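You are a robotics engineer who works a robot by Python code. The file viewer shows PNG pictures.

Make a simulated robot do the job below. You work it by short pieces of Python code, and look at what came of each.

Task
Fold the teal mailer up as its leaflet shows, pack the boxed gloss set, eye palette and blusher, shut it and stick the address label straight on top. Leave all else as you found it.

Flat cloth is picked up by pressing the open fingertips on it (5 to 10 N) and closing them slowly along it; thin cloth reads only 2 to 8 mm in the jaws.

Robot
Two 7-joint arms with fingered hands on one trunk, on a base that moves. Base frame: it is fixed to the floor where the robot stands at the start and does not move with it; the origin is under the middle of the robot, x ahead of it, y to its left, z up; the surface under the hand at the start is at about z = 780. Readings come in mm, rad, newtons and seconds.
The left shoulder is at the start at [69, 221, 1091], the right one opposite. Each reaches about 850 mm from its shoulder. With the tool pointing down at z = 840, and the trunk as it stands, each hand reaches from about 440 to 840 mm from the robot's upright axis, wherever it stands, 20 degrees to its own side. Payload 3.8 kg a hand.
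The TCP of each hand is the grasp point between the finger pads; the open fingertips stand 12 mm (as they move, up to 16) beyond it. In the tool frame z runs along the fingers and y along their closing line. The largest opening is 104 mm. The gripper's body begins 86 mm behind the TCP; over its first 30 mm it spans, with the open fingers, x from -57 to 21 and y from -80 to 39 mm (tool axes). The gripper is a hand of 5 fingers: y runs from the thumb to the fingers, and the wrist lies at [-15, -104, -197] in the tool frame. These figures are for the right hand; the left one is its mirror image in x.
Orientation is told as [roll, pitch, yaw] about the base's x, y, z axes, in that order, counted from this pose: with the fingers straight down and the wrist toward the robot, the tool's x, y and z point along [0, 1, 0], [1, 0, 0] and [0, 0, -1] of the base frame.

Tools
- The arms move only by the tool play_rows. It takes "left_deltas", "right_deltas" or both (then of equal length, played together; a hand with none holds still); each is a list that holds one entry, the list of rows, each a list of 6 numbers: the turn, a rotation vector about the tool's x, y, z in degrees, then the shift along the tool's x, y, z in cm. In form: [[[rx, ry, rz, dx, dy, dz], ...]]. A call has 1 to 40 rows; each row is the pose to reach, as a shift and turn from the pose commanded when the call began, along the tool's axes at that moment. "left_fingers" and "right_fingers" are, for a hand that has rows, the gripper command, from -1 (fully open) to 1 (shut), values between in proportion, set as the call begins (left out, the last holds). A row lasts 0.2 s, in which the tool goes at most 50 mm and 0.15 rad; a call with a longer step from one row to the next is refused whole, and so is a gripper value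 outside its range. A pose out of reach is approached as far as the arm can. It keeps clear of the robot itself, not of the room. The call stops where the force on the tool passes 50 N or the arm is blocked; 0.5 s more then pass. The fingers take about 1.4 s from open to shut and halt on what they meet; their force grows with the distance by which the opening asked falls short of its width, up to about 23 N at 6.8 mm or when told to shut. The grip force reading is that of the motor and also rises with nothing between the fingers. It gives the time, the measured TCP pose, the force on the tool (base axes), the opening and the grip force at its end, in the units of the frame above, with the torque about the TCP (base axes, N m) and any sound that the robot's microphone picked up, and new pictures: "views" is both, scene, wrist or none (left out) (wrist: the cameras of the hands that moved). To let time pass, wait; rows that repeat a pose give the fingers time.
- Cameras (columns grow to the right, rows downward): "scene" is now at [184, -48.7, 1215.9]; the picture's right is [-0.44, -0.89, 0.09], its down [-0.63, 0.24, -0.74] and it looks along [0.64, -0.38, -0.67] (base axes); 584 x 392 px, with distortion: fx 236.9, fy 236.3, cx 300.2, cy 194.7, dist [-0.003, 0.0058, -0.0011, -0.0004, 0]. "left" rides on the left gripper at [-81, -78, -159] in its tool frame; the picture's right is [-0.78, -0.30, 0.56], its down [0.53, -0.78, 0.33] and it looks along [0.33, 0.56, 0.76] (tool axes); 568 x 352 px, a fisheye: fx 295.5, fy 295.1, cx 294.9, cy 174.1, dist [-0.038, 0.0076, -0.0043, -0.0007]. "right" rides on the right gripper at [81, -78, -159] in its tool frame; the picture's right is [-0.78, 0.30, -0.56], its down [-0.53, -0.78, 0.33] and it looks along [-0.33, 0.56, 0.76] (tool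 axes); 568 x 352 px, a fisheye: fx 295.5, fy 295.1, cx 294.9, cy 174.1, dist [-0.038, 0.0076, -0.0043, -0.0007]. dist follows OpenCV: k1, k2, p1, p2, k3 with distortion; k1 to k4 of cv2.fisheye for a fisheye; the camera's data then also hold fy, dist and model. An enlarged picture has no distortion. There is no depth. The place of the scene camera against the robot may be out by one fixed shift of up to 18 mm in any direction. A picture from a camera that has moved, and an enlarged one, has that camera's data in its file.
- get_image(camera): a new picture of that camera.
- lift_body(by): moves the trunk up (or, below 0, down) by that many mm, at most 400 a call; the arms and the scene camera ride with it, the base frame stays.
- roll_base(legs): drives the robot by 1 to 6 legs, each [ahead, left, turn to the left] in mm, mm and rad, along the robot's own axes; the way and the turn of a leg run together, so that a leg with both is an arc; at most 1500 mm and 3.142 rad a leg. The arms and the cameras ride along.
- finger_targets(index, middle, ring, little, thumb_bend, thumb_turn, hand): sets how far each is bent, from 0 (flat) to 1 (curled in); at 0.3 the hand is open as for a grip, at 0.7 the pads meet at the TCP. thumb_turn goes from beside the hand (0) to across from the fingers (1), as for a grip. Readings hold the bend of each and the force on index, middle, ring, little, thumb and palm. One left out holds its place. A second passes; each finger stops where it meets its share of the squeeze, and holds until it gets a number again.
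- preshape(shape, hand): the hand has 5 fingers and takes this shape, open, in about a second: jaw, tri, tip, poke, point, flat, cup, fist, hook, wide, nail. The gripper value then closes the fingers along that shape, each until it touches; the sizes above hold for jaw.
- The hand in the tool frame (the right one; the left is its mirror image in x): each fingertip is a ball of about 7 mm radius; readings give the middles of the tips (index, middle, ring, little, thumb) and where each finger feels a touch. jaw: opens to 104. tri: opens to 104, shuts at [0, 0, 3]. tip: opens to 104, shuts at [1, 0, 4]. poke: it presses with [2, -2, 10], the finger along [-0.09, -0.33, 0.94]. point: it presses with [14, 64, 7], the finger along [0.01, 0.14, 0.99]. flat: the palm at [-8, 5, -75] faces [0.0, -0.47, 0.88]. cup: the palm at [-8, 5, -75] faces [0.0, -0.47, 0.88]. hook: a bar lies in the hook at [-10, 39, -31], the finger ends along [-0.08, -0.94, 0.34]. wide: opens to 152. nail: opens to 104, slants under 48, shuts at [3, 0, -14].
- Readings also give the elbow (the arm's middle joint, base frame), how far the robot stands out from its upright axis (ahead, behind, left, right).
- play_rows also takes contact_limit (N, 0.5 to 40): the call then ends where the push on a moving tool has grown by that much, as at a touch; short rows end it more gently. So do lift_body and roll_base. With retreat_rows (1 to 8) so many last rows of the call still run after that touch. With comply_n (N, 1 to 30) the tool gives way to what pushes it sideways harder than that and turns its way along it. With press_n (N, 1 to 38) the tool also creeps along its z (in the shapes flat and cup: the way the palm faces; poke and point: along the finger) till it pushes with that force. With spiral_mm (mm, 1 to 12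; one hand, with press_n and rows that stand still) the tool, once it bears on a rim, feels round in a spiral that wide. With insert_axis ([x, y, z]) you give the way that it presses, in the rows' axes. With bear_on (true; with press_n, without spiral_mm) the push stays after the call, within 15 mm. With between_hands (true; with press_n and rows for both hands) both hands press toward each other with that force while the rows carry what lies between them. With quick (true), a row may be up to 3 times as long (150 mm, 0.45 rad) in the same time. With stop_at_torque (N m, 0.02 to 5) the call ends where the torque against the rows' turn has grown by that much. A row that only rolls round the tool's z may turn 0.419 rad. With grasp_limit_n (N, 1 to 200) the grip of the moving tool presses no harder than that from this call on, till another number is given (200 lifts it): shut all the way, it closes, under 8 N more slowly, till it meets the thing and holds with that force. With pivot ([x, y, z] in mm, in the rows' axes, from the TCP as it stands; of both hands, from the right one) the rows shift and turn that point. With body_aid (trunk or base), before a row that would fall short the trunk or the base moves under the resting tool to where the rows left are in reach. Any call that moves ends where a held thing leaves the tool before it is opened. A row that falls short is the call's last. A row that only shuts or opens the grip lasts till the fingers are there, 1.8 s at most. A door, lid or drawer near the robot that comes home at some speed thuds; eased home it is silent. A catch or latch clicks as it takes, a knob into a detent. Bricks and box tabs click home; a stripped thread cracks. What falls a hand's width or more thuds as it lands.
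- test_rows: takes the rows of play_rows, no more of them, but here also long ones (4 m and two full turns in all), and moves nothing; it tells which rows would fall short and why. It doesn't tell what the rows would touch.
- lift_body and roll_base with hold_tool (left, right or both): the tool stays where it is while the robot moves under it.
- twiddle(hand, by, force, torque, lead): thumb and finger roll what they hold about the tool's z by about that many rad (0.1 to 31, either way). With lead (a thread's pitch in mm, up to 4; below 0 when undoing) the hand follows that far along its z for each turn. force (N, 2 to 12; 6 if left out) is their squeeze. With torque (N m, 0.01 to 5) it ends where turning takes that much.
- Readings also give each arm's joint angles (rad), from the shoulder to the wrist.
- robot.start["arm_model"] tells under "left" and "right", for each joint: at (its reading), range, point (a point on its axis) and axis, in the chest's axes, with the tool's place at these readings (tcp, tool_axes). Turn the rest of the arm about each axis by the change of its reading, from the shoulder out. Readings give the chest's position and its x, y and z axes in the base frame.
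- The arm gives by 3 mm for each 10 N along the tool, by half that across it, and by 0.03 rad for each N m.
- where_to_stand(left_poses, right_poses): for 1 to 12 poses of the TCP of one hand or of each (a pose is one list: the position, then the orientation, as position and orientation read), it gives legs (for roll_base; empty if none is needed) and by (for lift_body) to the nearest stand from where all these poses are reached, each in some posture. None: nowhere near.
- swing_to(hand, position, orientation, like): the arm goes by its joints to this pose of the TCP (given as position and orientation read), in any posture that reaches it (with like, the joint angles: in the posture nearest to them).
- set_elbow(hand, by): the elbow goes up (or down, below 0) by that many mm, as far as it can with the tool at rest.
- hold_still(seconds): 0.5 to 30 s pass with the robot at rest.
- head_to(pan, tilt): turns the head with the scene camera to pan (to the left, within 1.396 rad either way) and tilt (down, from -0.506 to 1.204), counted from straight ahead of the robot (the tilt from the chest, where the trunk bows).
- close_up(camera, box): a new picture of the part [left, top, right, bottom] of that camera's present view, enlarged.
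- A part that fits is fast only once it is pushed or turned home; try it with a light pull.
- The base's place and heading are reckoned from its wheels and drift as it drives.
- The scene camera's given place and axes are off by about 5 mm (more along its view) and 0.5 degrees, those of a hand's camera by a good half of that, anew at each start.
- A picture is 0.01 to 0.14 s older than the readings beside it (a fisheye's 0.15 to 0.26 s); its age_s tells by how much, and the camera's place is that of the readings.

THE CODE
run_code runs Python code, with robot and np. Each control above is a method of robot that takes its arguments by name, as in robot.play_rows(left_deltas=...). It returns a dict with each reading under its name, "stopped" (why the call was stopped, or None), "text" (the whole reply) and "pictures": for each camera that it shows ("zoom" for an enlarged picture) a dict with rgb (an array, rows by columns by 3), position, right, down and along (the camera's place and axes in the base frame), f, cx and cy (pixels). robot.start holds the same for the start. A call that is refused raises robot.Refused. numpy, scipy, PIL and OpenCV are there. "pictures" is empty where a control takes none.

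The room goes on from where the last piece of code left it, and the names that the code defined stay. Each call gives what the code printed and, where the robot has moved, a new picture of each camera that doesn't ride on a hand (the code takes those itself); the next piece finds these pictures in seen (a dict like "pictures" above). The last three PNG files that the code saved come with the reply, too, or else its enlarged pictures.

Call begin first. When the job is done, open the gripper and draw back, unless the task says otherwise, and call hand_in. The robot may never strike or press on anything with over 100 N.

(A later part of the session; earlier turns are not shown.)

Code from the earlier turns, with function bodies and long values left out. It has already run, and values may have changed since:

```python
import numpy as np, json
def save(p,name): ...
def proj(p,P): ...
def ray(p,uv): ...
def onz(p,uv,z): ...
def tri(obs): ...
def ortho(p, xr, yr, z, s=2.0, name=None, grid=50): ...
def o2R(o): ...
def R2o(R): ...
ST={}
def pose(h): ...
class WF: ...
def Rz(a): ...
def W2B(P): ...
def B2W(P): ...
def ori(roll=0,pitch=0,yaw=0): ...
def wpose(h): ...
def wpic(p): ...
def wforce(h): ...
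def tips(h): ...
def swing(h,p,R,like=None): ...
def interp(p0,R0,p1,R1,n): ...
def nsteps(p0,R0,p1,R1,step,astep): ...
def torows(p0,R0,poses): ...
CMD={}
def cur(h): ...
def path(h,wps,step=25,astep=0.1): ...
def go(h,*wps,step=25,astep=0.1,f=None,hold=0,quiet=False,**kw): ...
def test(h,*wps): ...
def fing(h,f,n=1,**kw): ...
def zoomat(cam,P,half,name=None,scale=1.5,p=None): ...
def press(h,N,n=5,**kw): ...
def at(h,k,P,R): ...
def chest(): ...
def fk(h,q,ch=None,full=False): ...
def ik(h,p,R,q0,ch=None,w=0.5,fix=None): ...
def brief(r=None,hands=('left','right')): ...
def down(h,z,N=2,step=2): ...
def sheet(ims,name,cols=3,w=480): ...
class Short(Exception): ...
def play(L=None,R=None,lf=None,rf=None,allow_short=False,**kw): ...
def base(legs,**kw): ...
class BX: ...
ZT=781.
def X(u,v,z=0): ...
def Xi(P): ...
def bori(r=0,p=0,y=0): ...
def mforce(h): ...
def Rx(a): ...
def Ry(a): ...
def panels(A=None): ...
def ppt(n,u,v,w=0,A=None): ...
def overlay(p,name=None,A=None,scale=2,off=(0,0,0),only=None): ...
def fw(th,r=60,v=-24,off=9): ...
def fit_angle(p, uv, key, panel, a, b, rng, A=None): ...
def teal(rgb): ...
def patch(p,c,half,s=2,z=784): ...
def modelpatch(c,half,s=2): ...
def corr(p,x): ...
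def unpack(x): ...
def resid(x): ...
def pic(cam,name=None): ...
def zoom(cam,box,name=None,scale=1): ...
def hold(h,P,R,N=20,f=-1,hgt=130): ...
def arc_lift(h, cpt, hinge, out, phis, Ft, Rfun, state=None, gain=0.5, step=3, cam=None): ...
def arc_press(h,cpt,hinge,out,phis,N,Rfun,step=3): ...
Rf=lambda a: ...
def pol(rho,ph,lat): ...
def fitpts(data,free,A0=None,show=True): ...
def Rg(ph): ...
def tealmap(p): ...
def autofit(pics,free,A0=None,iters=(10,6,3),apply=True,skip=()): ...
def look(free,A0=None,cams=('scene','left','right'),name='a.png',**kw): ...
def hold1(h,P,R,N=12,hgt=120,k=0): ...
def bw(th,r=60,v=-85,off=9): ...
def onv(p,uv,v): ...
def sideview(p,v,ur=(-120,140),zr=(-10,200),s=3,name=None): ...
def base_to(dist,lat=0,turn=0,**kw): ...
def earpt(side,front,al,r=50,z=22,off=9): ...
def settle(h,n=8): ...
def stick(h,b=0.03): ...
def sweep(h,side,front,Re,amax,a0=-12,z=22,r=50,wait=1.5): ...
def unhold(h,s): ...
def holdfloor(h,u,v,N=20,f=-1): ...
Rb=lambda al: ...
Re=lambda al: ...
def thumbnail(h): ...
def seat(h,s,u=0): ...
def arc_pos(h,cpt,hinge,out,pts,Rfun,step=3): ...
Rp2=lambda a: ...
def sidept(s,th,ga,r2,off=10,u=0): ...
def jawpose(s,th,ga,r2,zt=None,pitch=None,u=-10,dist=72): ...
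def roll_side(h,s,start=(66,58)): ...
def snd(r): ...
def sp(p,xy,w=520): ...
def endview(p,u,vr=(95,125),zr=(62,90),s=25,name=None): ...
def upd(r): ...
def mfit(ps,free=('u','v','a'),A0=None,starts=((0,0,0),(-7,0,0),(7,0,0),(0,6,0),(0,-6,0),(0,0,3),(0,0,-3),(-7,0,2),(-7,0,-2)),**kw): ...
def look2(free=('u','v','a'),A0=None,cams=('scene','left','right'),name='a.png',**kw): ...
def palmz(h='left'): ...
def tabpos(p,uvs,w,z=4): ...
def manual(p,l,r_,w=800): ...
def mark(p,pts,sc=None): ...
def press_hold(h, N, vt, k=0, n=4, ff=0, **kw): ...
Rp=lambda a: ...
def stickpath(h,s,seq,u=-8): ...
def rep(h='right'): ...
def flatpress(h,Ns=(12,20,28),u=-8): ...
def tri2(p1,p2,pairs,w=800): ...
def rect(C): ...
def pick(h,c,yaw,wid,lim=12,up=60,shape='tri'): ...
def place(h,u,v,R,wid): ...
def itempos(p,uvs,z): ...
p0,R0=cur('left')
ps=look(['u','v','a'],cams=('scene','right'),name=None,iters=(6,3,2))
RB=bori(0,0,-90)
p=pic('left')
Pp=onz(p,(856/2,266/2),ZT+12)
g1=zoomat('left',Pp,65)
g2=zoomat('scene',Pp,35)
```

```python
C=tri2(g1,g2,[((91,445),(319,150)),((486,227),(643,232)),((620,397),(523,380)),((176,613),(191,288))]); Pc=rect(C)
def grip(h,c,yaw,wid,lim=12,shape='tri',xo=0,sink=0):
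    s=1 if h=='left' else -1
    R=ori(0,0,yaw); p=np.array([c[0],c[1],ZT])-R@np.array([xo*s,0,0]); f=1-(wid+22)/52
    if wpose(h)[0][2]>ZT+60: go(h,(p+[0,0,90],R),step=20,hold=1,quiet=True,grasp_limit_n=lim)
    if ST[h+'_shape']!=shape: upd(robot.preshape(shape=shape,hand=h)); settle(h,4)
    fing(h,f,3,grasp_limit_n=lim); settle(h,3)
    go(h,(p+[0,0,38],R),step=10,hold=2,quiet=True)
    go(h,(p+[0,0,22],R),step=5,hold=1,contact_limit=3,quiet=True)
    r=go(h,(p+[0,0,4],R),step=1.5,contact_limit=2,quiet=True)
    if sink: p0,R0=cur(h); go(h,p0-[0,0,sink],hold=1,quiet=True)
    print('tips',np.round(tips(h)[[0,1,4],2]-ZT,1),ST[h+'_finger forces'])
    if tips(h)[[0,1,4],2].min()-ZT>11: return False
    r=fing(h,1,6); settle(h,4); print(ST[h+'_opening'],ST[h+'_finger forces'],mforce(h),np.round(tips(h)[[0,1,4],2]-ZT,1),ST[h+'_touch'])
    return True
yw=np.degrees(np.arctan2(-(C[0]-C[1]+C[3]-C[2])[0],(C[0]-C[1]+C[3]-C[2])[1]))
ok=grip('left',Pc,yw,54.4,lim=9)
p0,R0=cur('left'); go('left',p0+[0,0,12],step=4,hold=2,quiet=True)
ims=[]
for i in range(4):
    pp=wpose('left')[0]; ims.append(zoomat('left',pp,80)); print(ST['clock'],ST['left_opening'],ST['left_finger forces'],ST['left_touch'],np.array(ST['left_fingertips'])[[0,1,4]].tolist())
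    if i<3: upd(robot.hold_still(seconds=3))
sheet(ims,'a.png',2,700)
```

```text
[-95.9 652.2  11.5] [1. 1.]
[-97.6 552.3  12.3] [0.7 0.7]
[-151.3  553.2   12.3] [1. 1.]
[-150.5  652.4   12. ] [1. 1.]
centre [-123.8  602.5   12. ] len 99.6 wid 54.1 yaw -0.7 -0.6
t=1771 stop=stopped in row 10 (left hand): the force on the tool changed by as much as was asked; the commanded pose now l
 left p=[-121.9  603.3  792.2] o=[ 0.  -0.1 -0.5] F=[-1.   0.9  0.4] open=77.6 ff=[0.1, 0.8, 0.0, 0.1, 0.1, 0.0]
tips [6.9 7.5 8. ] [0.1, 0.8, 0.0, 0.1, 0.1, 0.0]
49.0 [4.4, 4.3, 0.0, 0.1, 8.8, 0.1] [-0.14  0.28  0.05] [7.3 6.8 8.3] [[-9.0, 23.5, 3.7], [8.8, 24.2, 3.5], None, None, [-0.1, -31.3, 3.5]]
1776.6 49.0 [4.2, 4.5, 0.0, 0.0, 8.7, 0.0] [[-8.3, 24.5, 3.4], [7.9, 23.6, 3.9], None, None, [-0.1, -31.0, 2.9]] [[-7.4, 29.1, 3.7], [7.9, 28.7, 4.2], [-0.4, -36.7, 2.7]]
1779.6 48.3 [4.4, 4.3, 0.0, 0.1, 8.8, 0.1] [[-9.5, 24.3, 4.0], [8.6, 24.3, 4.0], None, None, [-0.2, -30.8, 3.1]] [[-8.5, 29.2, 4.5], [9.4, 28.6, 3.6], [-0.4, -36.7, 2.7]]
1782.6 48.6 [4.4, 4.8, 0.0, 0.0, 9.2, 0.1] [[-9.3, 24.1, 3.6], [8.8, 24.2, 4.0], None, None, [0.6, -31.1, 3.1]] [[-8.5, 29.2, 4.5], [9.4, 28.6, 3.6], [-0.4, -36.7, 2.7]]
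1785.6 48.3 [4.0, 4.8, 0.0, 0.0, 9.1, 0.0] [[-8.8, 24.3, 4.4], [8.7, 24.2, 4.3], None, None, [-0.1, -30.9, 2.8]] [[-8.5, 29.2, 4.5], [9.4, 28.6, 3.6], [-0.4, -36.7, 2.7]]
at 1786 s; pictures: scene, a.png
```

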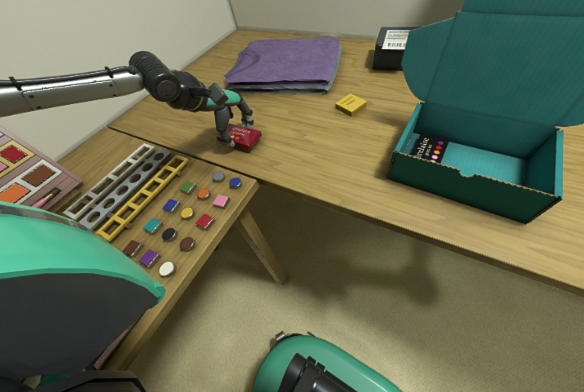

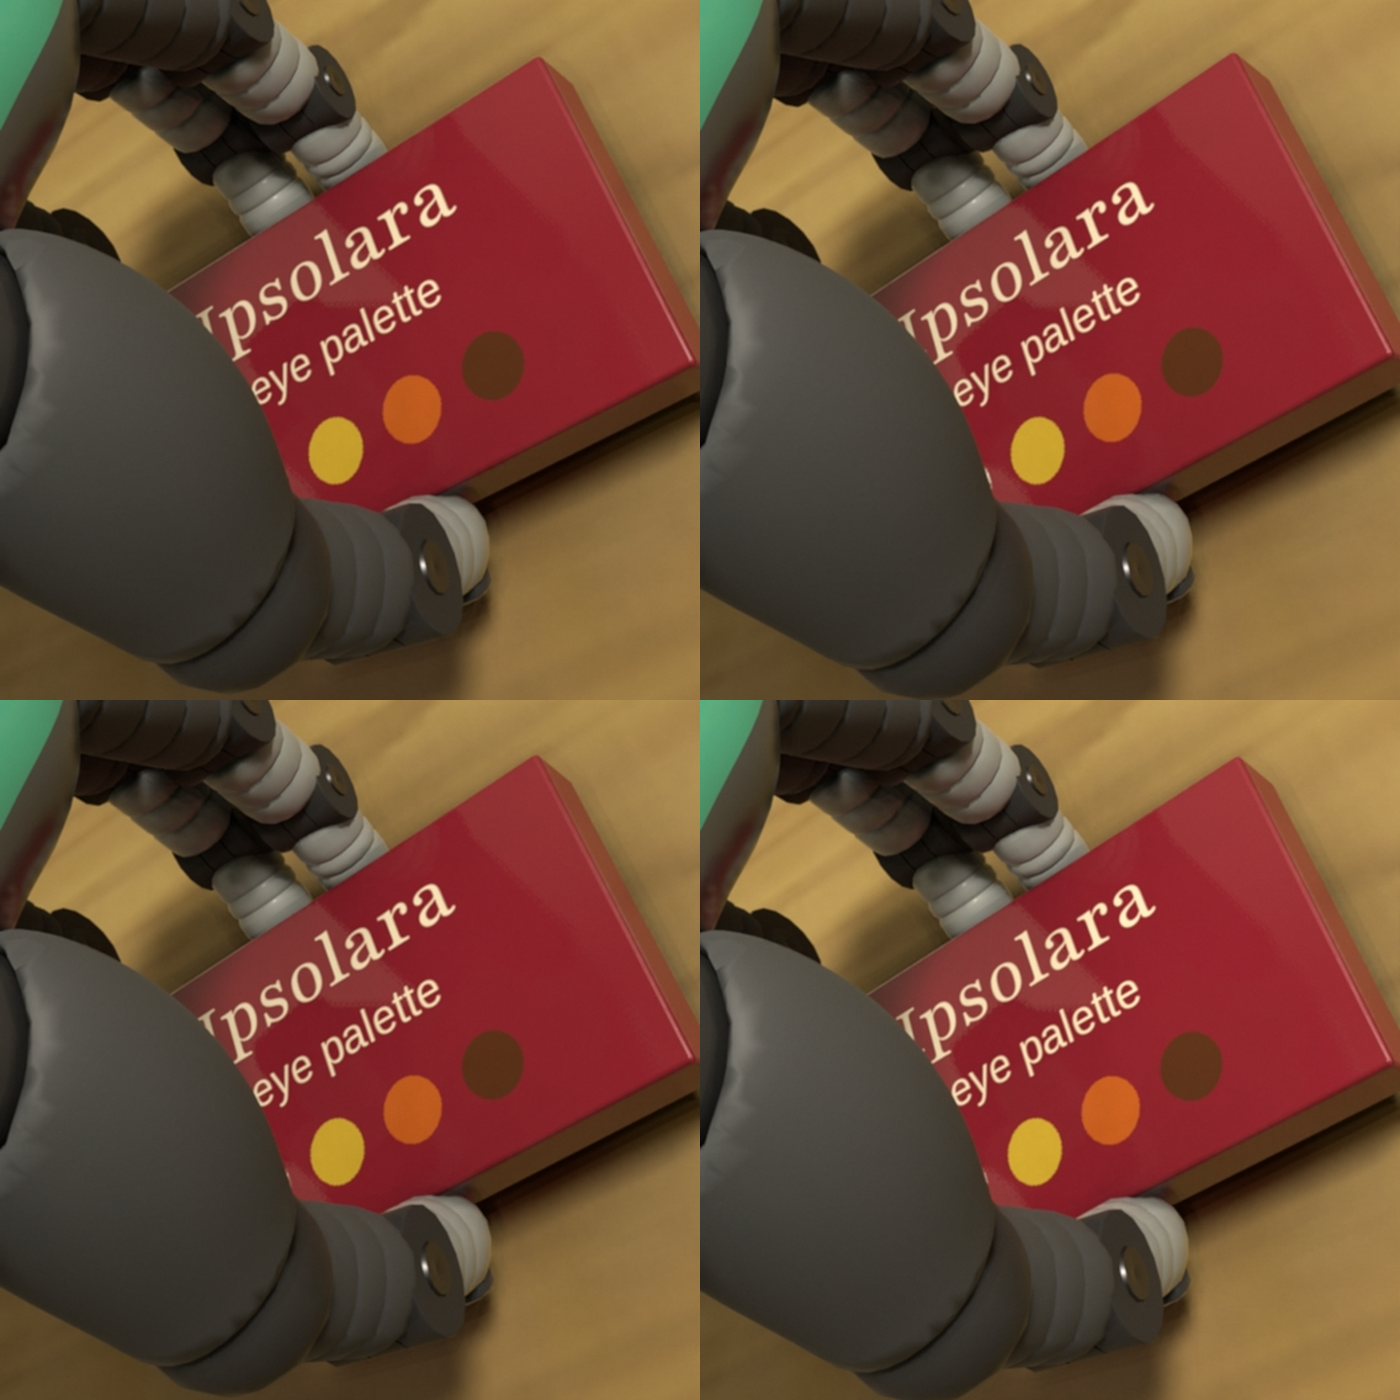

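```python
upd(robot.head_to(pan=0.1,tilt=0.8))
p0,R0=cur('left'); zt=p0[2]
def st(h='left'): print(ST['clock'],ST[h+'_opening'],ST[h+'_finger forces'],ST[h+'_touch'])
r=go('left',(np.array([-105,470,zt+3]),ori(0,0,-35)),step=10,astep=0.05,hold=1,quiet=True); st()
if not r['stopped']:
    RB=bori(0,0,-90); q=X(-40,215,0); q[2]=zt+3
    r=go('left',(q,RB),step=10,astep=0.05,hold=1,quiet=True); st()
pp=wpose('left')[0]; sheet([zoomat('left',pp,80),zoomat('scene',pp,45)],'a.png',2,800)
```

```text
1790.4 48.6 [4.1, 4.6, 0.0, 0.1, 8.6, 0.0] [[-9.0, 23.4, 4.7], [8.5, 24.0, 4.1], None, None, [-0.8, -31.0, 2.7]]
1794.9 48.6 [4.1, 4.5, 0.0, 0.0, 8.7, 0.0] [[-9.3, 24.0, 4.7], [9.6, 24.9, 3.9], None, None, [0.6, -31.0, 3.2]]
at 1795 s; pictures: scene, a.png
```

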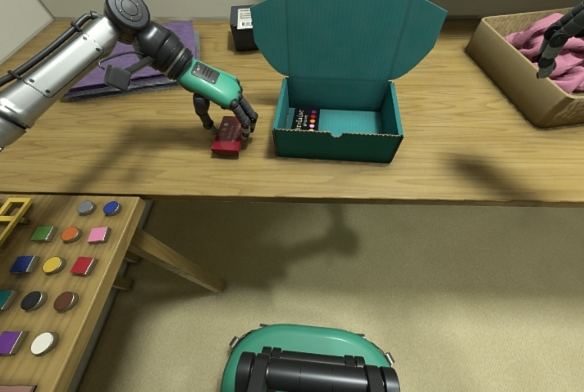

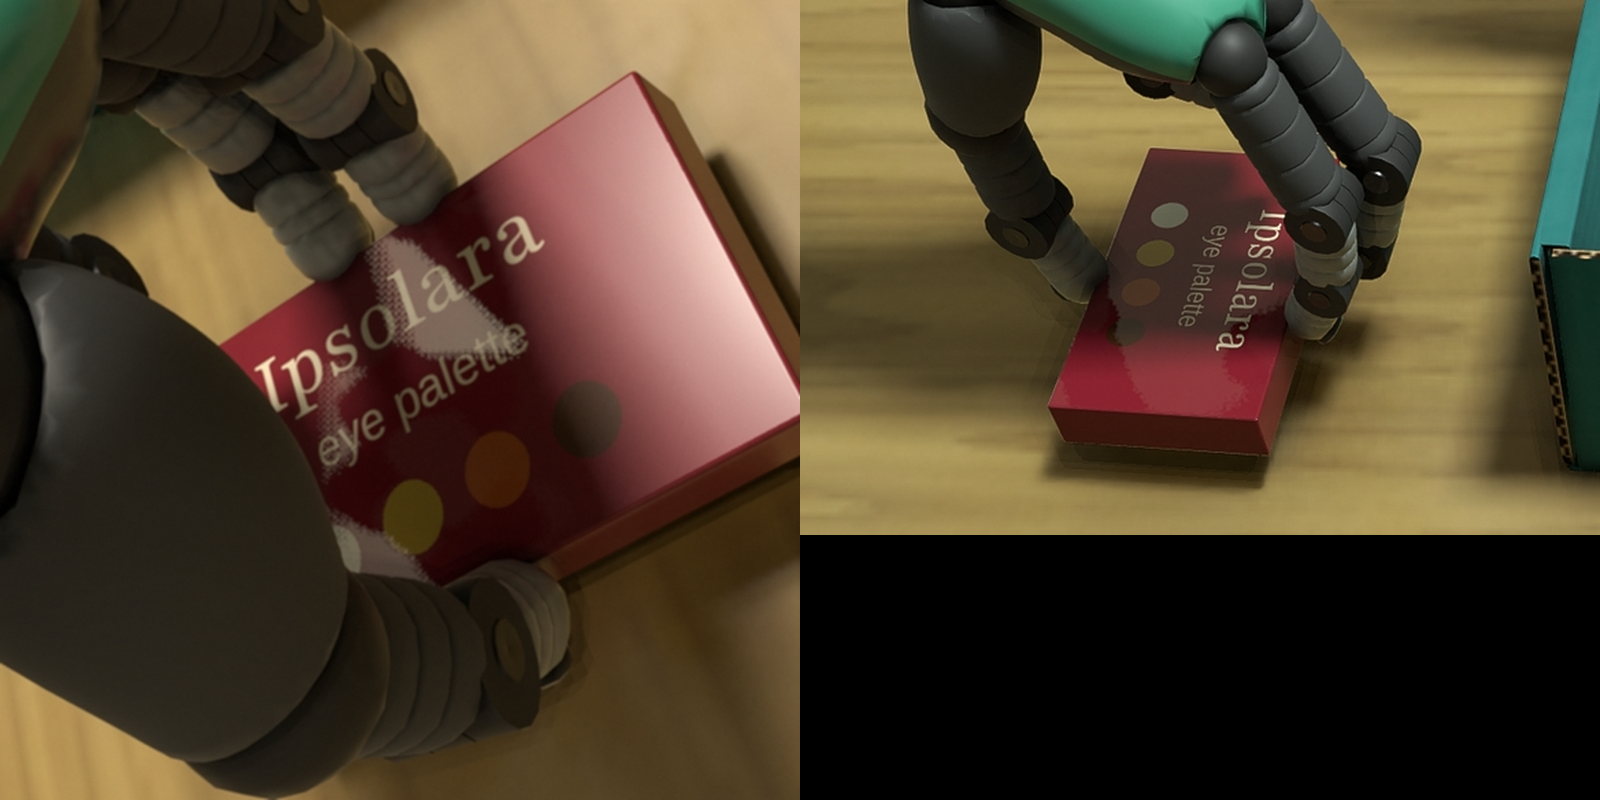

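```python
def setdown(h,wid):
    p=cur(h)[0].copy(); p[2]=ZT+6; r=go(h,p,step=1.5,contact_limit=2,quiet=True)
    r=fing(h,1-(wid+22)/52,5); settle(h,3); CMD.pop(h,None)
def redcorner(h='left'):
    p=pic(h); uv=proj(p,wpose(h)[0]); z=zoom(h,[uv[0]-20,uv[1]-100,uv[0]+130,uv[1]+50]); a=np.asarray(z['rgb']).astype(float)
    return z
setdown('left',54.4)
p0,R0=wpose('left'); go('left',p0+[0,0,40],step=8,hold=1,quiet=True)
pp=wpose('left')[0].copy(); pp[2]=ZT+12
g1=zoomat('left',pp,80); g2=zoomat('scene',pp,40); sheet([g1,g2],'a.png',2,800)
```

```text
t=1798 stop=stopped in row 10 (left hand): the force on the tool changed by as much as was asked; the commanded pose now l
 left p=[-78.1 337.1 796.8] o=[ -0.1   0.1 -95.1] F=[ 0.1 -0.1 -0.9] open=48.6 ff=[4.1, 4.7, 0.1, 0.0, 8.9, 0.1]
at 1802 s; pictures: scene, a.png
```

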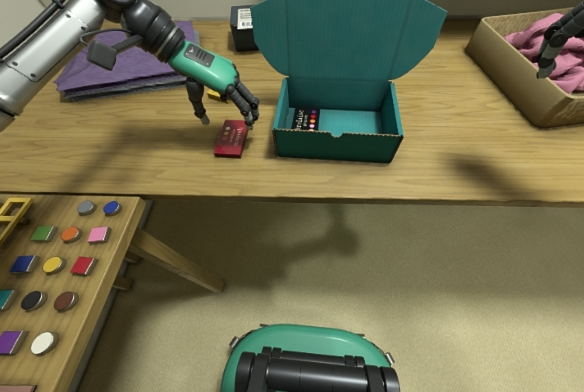

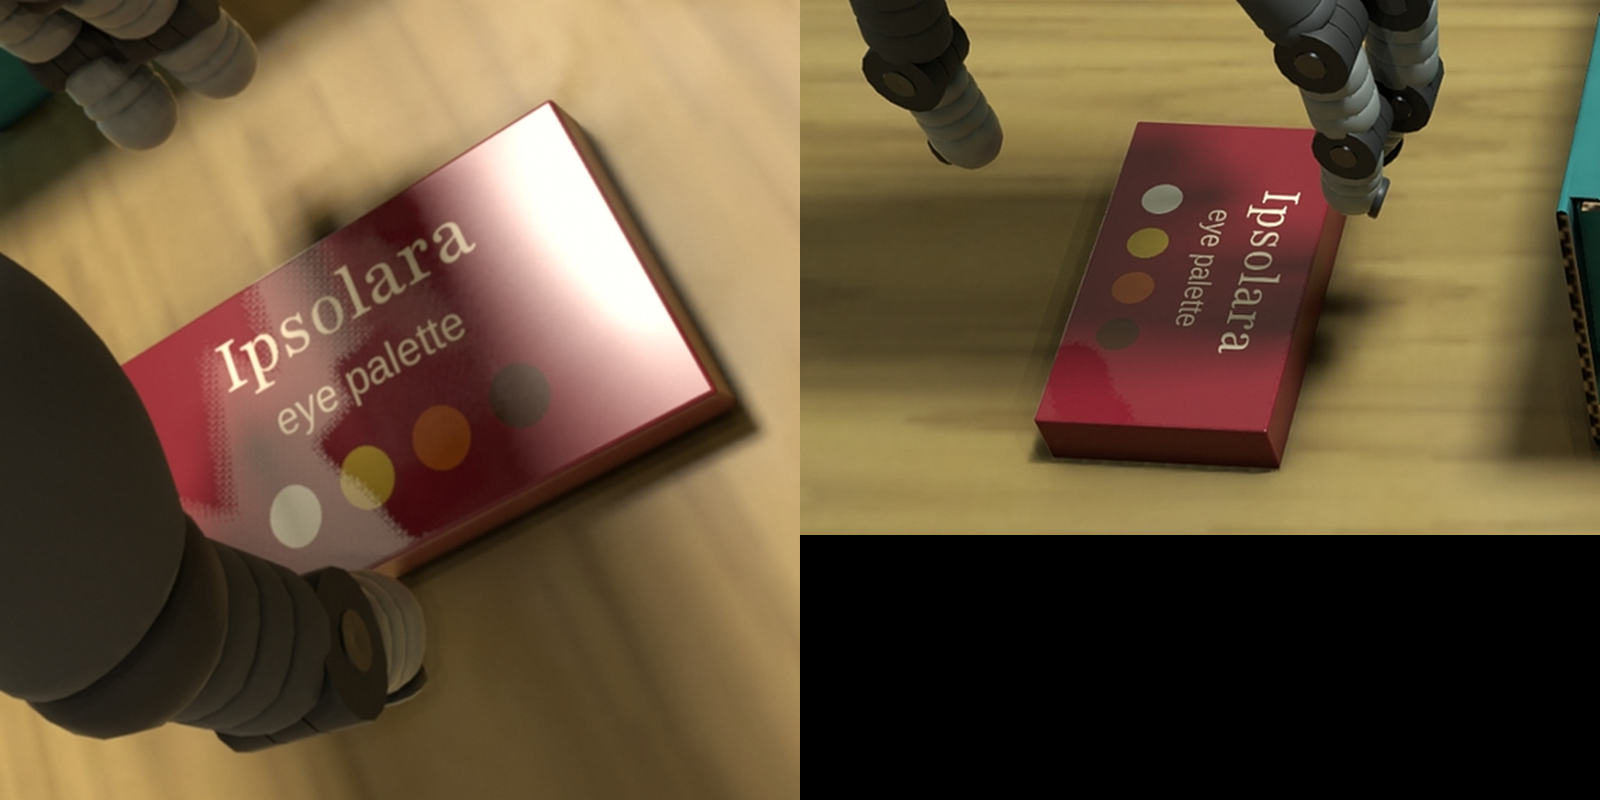

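```python
C=tri2(g1,g2,[((551,100),(467,431)),((715,390),(235,421))])
d=C[1]-C[0]; yw=np.degrees(np.arctan2(-d[1],-d[0])); Pc=(C[0]+C[1])/2+Rz(np.radians(yw))@np.array([0,49.8,0]); print(yw,Pc)
def trial(h,lim,shape='tri',sink=0,xo=0):
    ok=grip(h,Pc,yw,54.4,lim=lim,shape=shape,sink=sink,xo=xo)
    z0=wpose(h)[0][2]; p0,R0=cur(h); p0=p0.copy(); p0[2]=z0; go(h,p0+[0,0,12],step=4,hold=1,quiet=True); a=redcorner(h)
    q=p0+[0,0,12]; t0=ST['clock']
    r=go(h,q+[-30,30,0],q+[0,0,0],q+[-30,30,0],q,step=7,hold=1,quiet=True); b=redcorner(h); st(h)
    p=cur(h)[0].copy(); p[2]=ZT+4; r=go(h,p,step=1.5,contact_limit=2,quiet=True); print('== lim',lim,shape,'slip',round(wpose(h)[0][2]-z0,1),'in',round(ST['clock']-t0,1))
    r=fing(h,1-(54.4+22)/52,5); settle(h,3); CMD.pop(h,None); p0,R0=wpose(h); go(h,p0+[0,0,25],step=8,quiet=True)
    return [a,b]
ims=trial('left',5,sink=1)+trial('left',20,sink=1)
sheet(ims,'a.png',2,700)
```

```text
[-128.3  316.5   13.4] [0.3 0.3]
[-124.3  370.8   13. ] [0.2 0.2]
-94.22757540979622 [-76.61418865 339.97280536 794.18292199]
t=1807 stop=stopped in row 9 (left hand): the force on the tool changed by as much as was asked; the commanded pose now li
 left p=[-76.9 339.7 792.9] o=[  0.   -0.1 -94.5] F=[-0.  -0.3  3. ] open=74.8 ff=[0.0, 1.8, 0.1, 0.1, 0.1, 0.0]
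tips [6.8 7.  7.5] [0.0, 2.8, 0.0, 0.0, 0.0, 0.0]
50.2 [3.5, 4.0, 0.0, 0.1, 5.2, 0.0] [ 0.49 -0.37  2.62] [6.3 6.5 7. ] [[-10.7, 29.6, 7.1], [9.9, 27.1, 5.5], None, None, [-0.1, -29.3, 3.7]]
1818.3 50.4 [2.2, 2.3, 0.0, 0.1, 4.5, 0.0] [[-7.5, 25.1, 4.3], [7.7, 24.6, 4.3], None, None, [-0.8, -30.3, 3.3]]
t=1821 stop=stopped in row 10 (left hand): the force on the tool changed by as much as was asked; the commanded pose now l
 left p=[-78.2 340.2 792.2] o=[  0.3   0.  -94.6] F=[ 0.4 -0.8 -0.6] open=50.3 ff=[2.0, 2.6, 0.0, 0.1, 4.4, 0.1]
== lim 5 tri slip 0.6 in 8.6
t=1831 stop=stopped in row 8 (left hand): the force on the tool changed by as much as was asked; the commanded pose now li
 left p=[-74.4 339.2 792.8] o=[ -0.2  -0.2 -94.1] F=[-0.1  0.2  1.4] open=76.9 ff=[0.0, 1.1, 0.0, 0.0, 0.0, 0.0]
tips [7.9 7.4 8.3] [0.1, 0.8, 0.0, 0.0, 0.0, 0.0]
46.4 [9.9, 9.5, 0.0, 0.0, 19.2, 0.0] [ 0.06 -0.36  0.71] [6.9 7.7 8.7] [[-8.9, 24.9, 4.1], [9.2, 25.1, 4.2], None, None, [0.4, -29.1, 2.6]]
1842.8 45.5 [9.9, 10.1, 0.1, 0.1, 20.1, 0.0] [[-7.9, 24.9, 3.3], [8.7, 25.3, 4.1], None, None, [0.0, -29.5, 3.6]]
t=1846 stop=stopped in row 11 (left hand): the force on the tool changed by as much as was asked; the commanded pose now l
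 left p=[-76.  340.3 791.6] o=[ -0.3   0.  -94.1] F=[ 0.  -0.1 -0.5] open=45.5 ff=[9.9, 10.0, 0.0, 0.1, 20.2, 0.0]
== lim 20 tri slip -1.1 in 8.7
at 1849 s; pictures: scene, a.png
```

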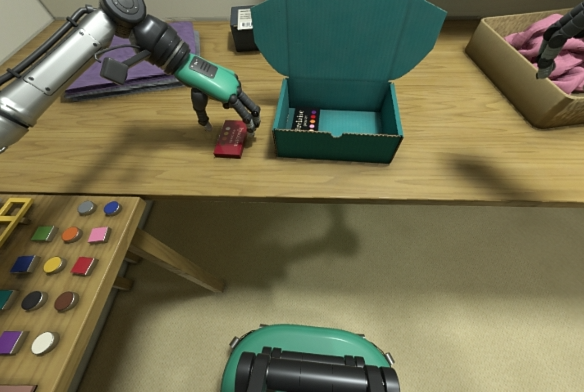

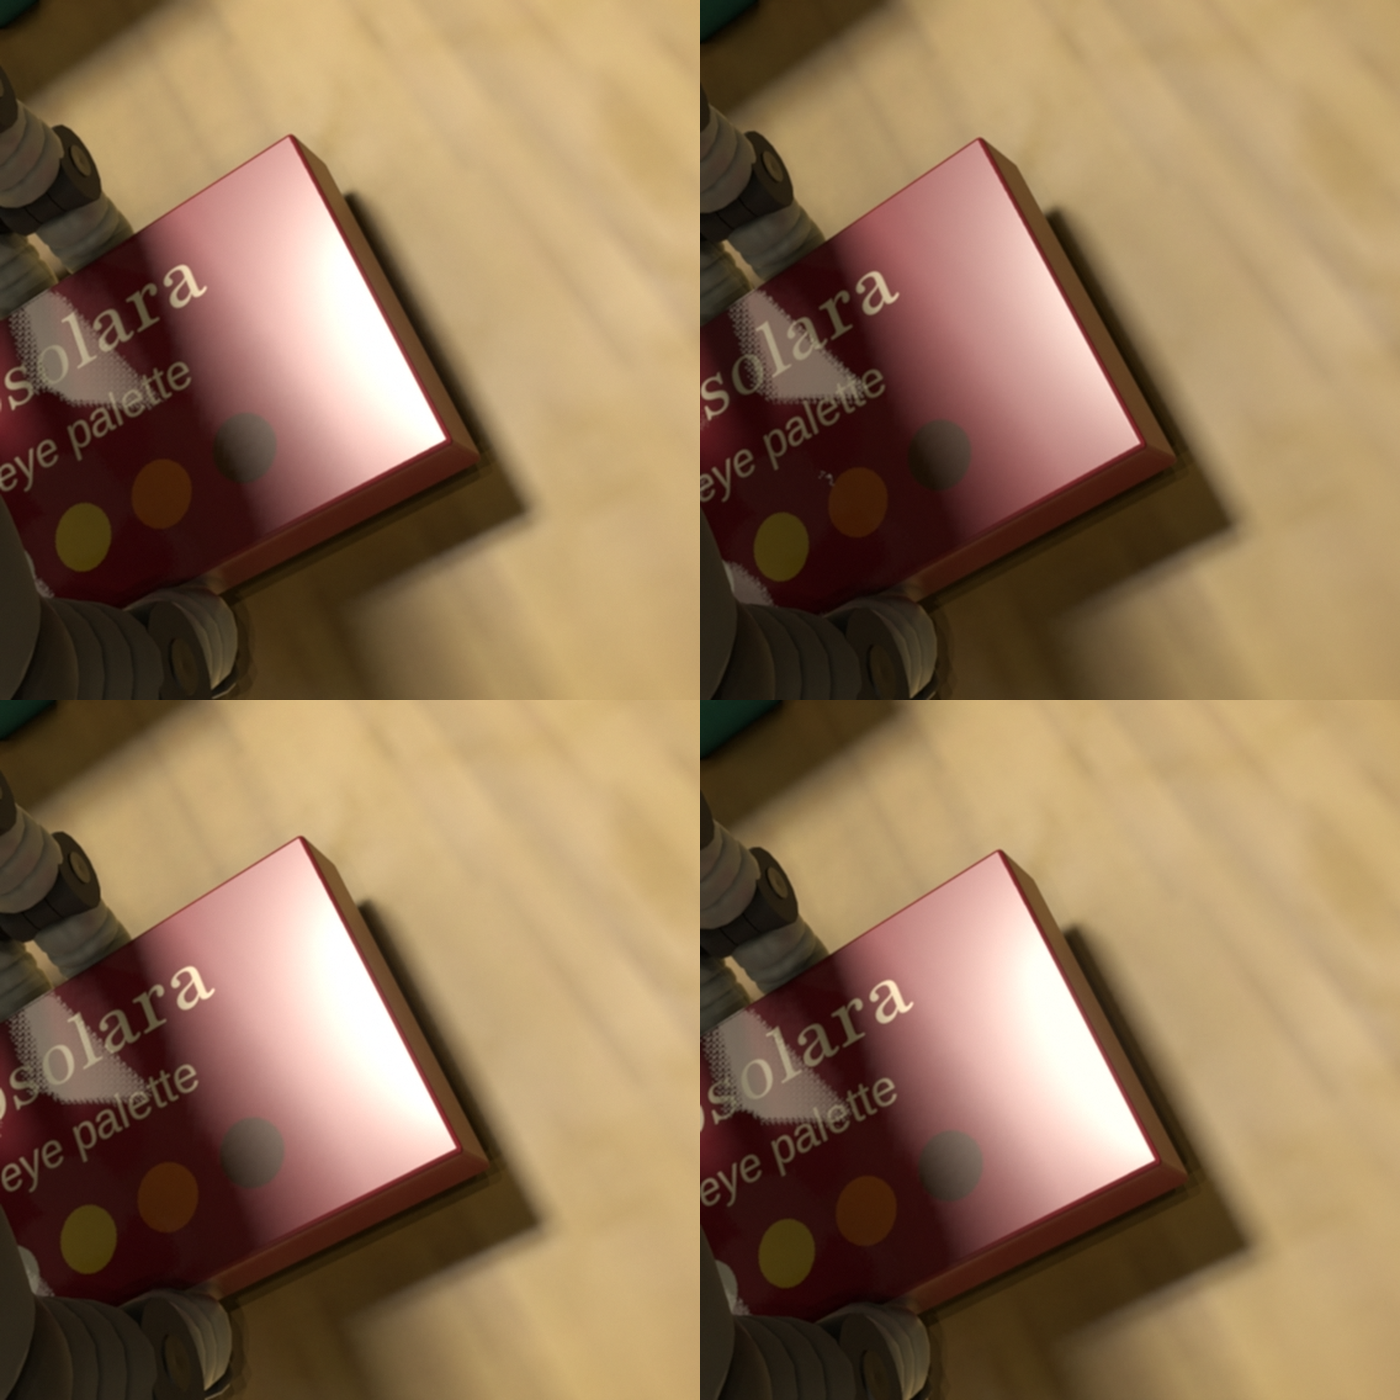

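```python
ok=grip('left',Pc+[0.5,0,0],yw,54.4,lim=20,sink=1)
z0=wpose('left')[0][2]-ZT
p0,R0=cur('left'); q=Xi(p0)
r=go('left',p0+[0,0,14],step=5,hold=1,quiet=True); st()
r=go('left',(X(q[0]+10,q[1],98),RB),(X(0,60,98),RB),(X(10,-37,96),RB),(X(10,-37,40),RB),step=13,hold=1,quiet=True); st()
if not r['stopped']:
    z=zoomat('left',X(0,-40,30),120)
    sheet([z,zoomat('scene',X(0,-10,50),70)],'a.png',2,800)
```

```text
t=1855 stop=stopped in row 10 (left hand): the force on the tool changed by as much as was asked; the commanded pose now l
 left p=[-77.5 339.9 792.2] o=[  0.3  -0.2 -94.1] F=[-0.3  0.3  1.3] open=77.0 ff=[0.1, 1.4, 0.1, 0.0, 0.0, 0.0]
tips [6.6 6.9 7.8] [0.0, 3.0, 0.0, 0.1, 0.0, 0.0]
46.6 [12.2, 9.2, 0.0, 0.0, 20.3, 0.1] [ 0.3  -1.    3.24] [7.4 7.6 8. ] [[-10.5, 27.6, 5.2], [9.4, 26.6, 3.9], None, None, [0.9, -28.5, 2.4]]
1860.5 46.5 [10.1, 9.1, 0.0, 0.0, 19.3, 0.0] [[-8.8, 26.4, 3.5], [9.0, 24.9, 5.0], None, None, [0.1, -28.4, 3.1]]
t=1862 stop=stopped in row 7 (left hand): the held thing left the tool; the commanded pose is now the measured one
 left p=[-66.6 338.5 867.9] o=[ -0.2   0.1 -95.1] F=[ 0.5 -0.6  0. ] open=13.5 ff=[0.0, 0.0, 0.0, 0.0, 0.0, 0.0]
1862.2 13.5 [0.0, 0.0, 0.0, 0.0, 0.0, 0.0] [[-8.8, 26.4, 3.5], [9.0, 24.9, 5.0], None, None, [0.1, -28.4, 3.1]]
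at 1862 s; pictures: scene
```

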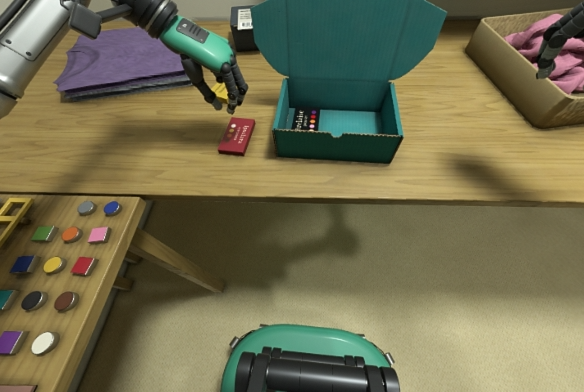

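```python
CMD.clear()
fing('left',-0.5,4); settle('left',3)
go('left',(np.array([-75,345,ZT+55.]),RB),step=10,hold=1,quiet=True)
pp=np.array([-70,330,ZT+12.])
g1=zoomat('left',pp,80); g2=zoomat('scene',pp,40); sheet([g1,g2],'a.png',2,800)
```

```text
at 1866 s; pictures: scene, a.png
```

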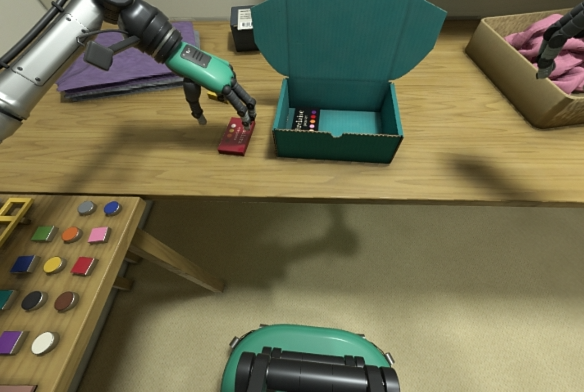

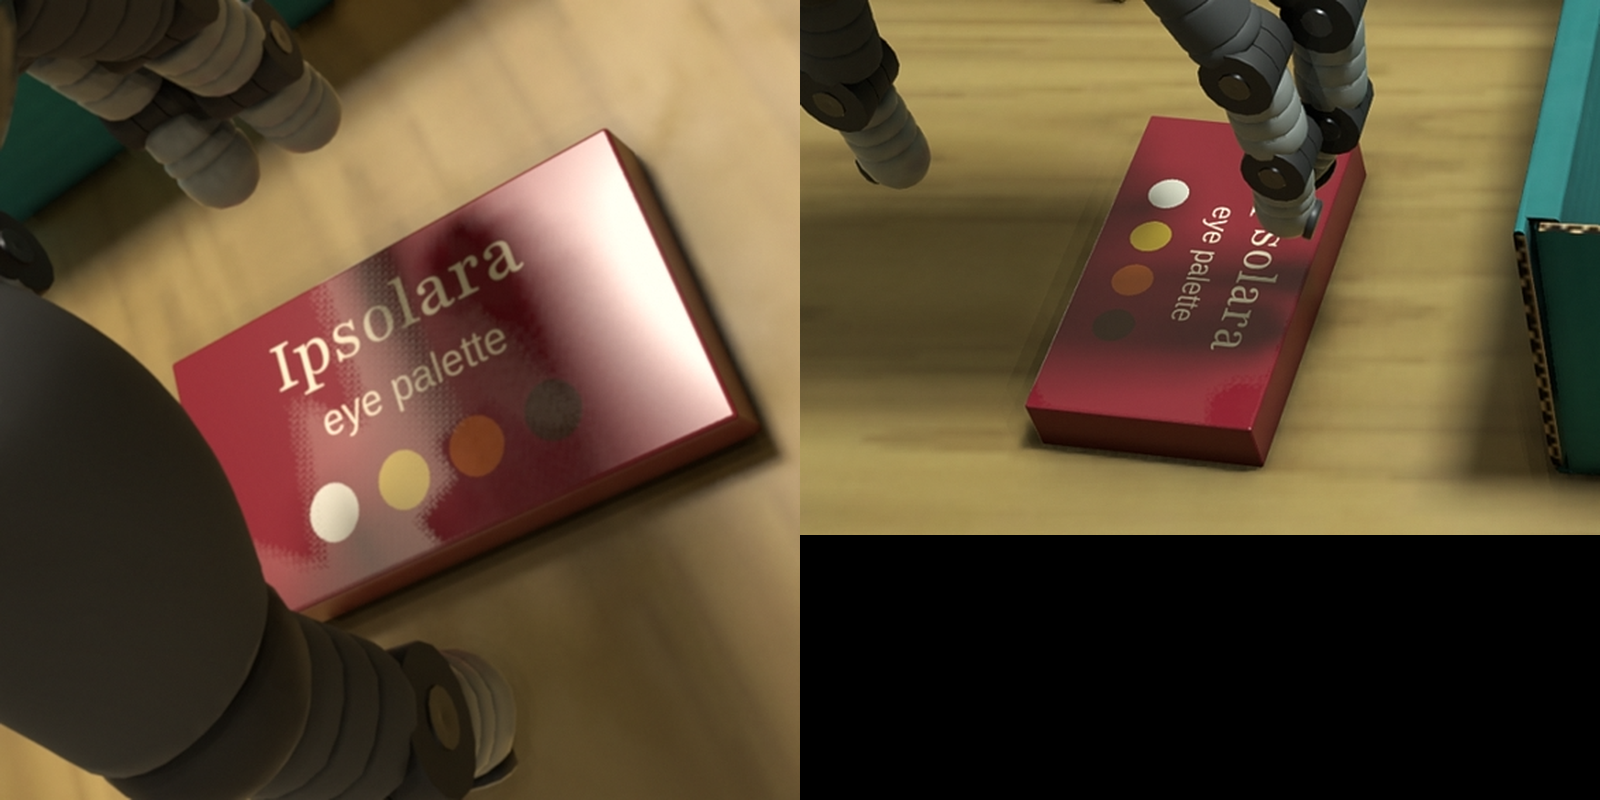

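```python
C=tri2(g1,g2,[((606,128),(452,428)),((734,414),(226,407))])
d=C[1]-C[0]; yw=np.degrees(np.arctan2(-d[1],-d[0])); Pc=(C[0]+C[1])/2+Rz(np.radians(yw))@np.array([0,49.8,0]); print(yw,Pc)
def gauge(h='left'):
    p=pic(h); uv=proj(p,wpose(h)[0]); return zoom(h,[uv[0]-60,uv[1]-90,uv[0]+90,uv[1]+60])
ok=grip('left',Pc,yw,54.4,lim=5,sink=1.5)
p0,R0=cur('left'); p0=p0.copy(); p0[2]=wpose('left')[0][2]; z0=p0[2]
go('left',p0+[0,0,8],step=3,hold=1,quiet=True); ims=[gauge()]
for i in range(3):
    r=go('left',p0+[0,0,30],p0+[0,0,8],p0+[0,0,30],p0+[0,0,8],step=11,hold=1,quiet=True); st(); ims.append(gauge())
    if r['stopped']: break
sheet(ims,'a.png',2,700)
```

```text
[-123.1  312.9   11.7] [3.4 3.4]
[-115.9  366.2   12.6] [2.6 2.6]
-97.70005282386877 [-70.14384534 332.88636592 793.17801196]
t=1872 stop=stopped in row 9 (left hand): the force on the tool changed by as much as was asked; the commanded pose now li
 left p=[-71.1 332.1 791.6] o=[  0.1  -0.1 -97.5] F=[-0.   0.9  1.2] open=75.9 ff=[0.1, 1.0, 0.0, 0.0, 0.0, 0.0]
tips [5.9 6.6 7.1] [0.1, 2.1, 0.0, 0.0, 0.0, 0.0]
50.7 [2.5, 4.2, 0.0, 0.0, 6.6, 0.0] [ 0.24 -0.84  2.76] [6.6 6.1 7.7] [[-9.1, 24.8, 3.8], [10.3, 26.9, 7.2], None, None, [-1.5, -31.5, 4.9]]
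1878.9 50.7 [2.3, 2.4, 0.1, 0.0, 5.0, 0.1] [[-9.2, 25.1, 3.6], [8.8, 25.0, 4.4], None, None, [0.8, -29.6, 2.9]]
t=1880 stop=stopped in row 5 (left hand): the held thing left the tool; the commanded pose is now the measured one
 left p=[-69.8 333.6 807.9] o=[  0.1   0.1 -97.5] F=[-0.4 -0.4 -0.2] open=31.8 ff=[0.0, 0.0, 0.0, 0.0, 0.0, 0.0]
1880.3 31.8 [0.0, 0.0, 0.0, 0.0, 0.0, 0.0] [[-9.2, 25.1, 3.6], [8.8, 25.0, 4.4], None, None, [0.8, -29.6, 2.9]]
at 1881 s; pictures: scene, a.png
```

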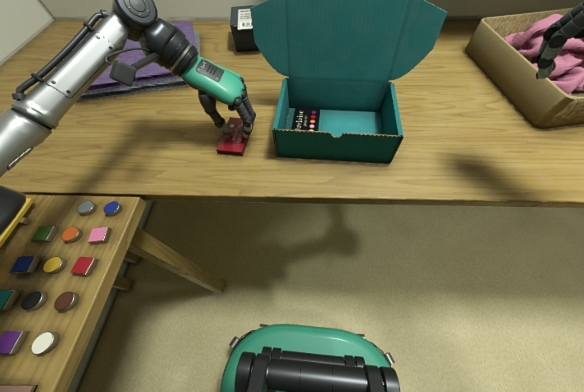

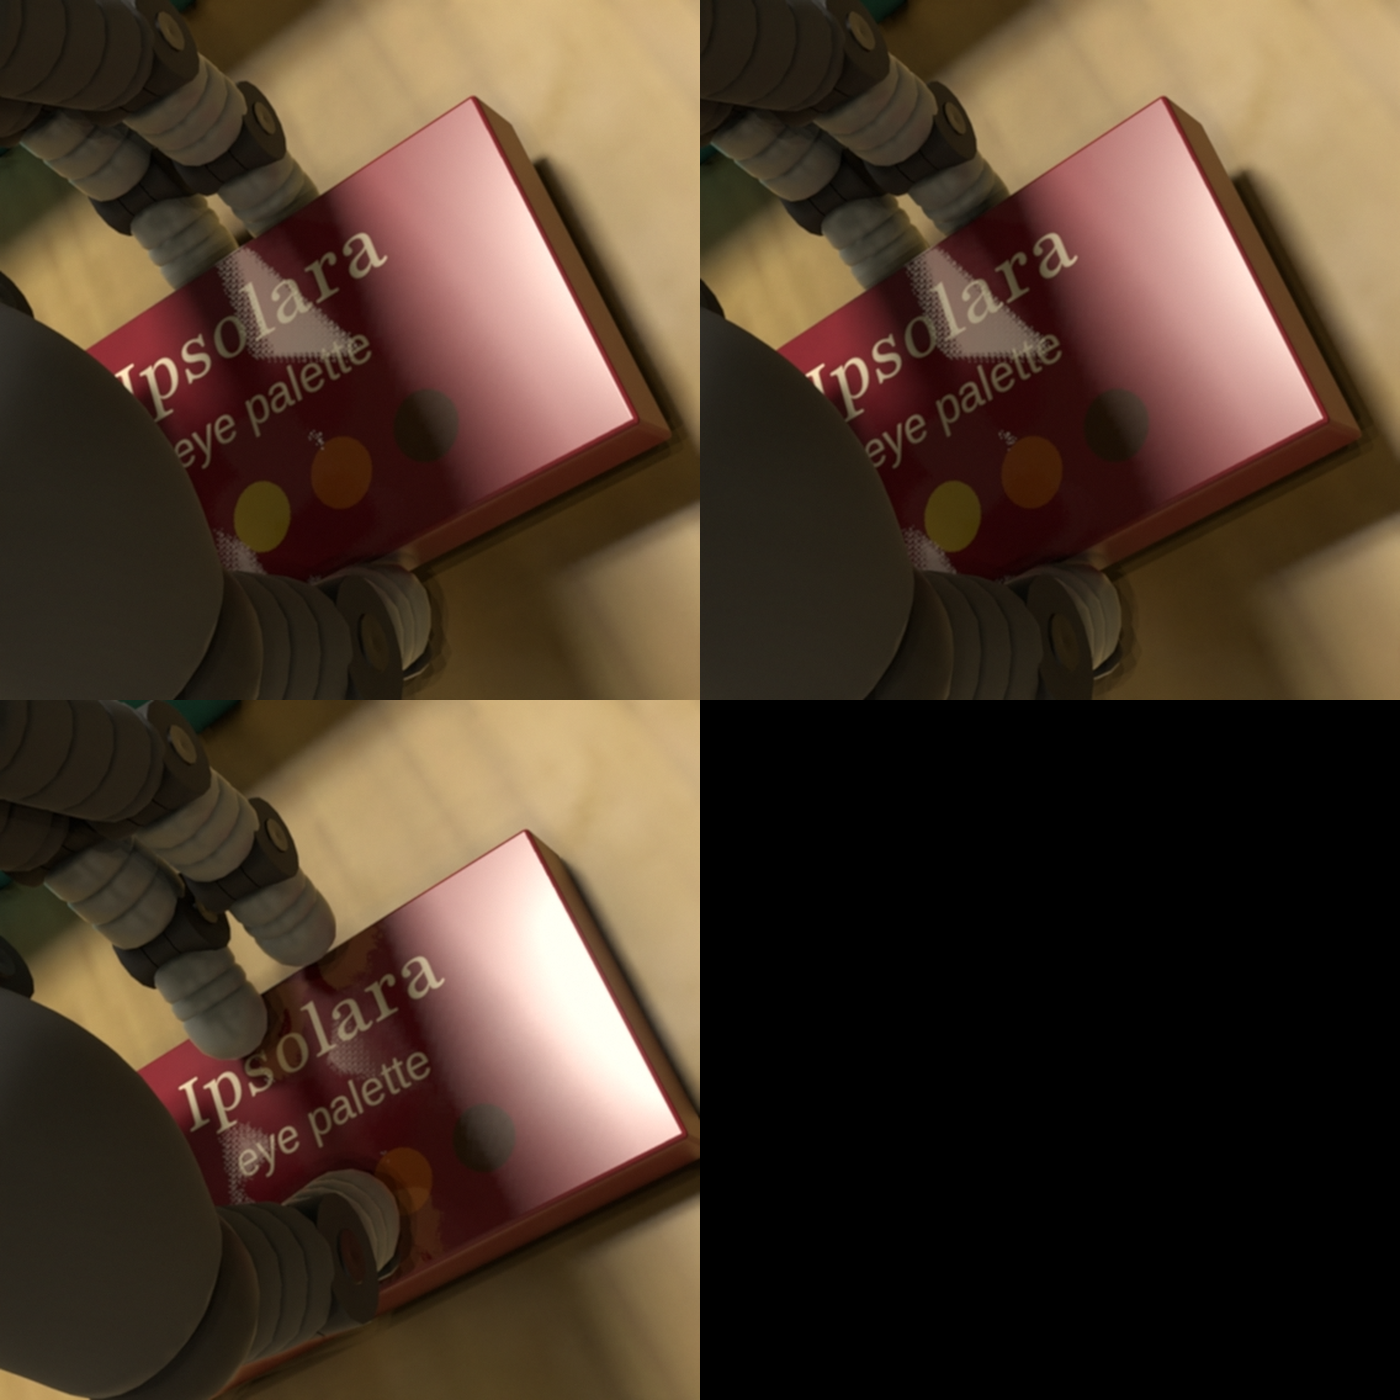

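```python
CMD.clear()
p0,R0=wpose('left'); go('left',p0+[0,0,30],step=8,quiet=True,f=-0.5)
go('left',(np.array([-75,345,ZT+60.]),RB),step=10,hold=2,quiet=True)
pp=np.array([-70,333,ZT+12.]); g1=zoomat('left',pp,80); g2=zoomat('scene',pp,40)
go('left',(np.array([-10,470,ZT+110.]),ori(0,0,-20)),step=20,hold=2,quiet=True)
Bp=np.array([66,409,ZT+15.]); b1=zoomat('left',Bp,50); b2=zoomat('scene',Bp,25)
sheet([g1,g2,b1,b2],'a.png',2,800)
```

```text
at 1887 s; pictures: scene, a.png
```

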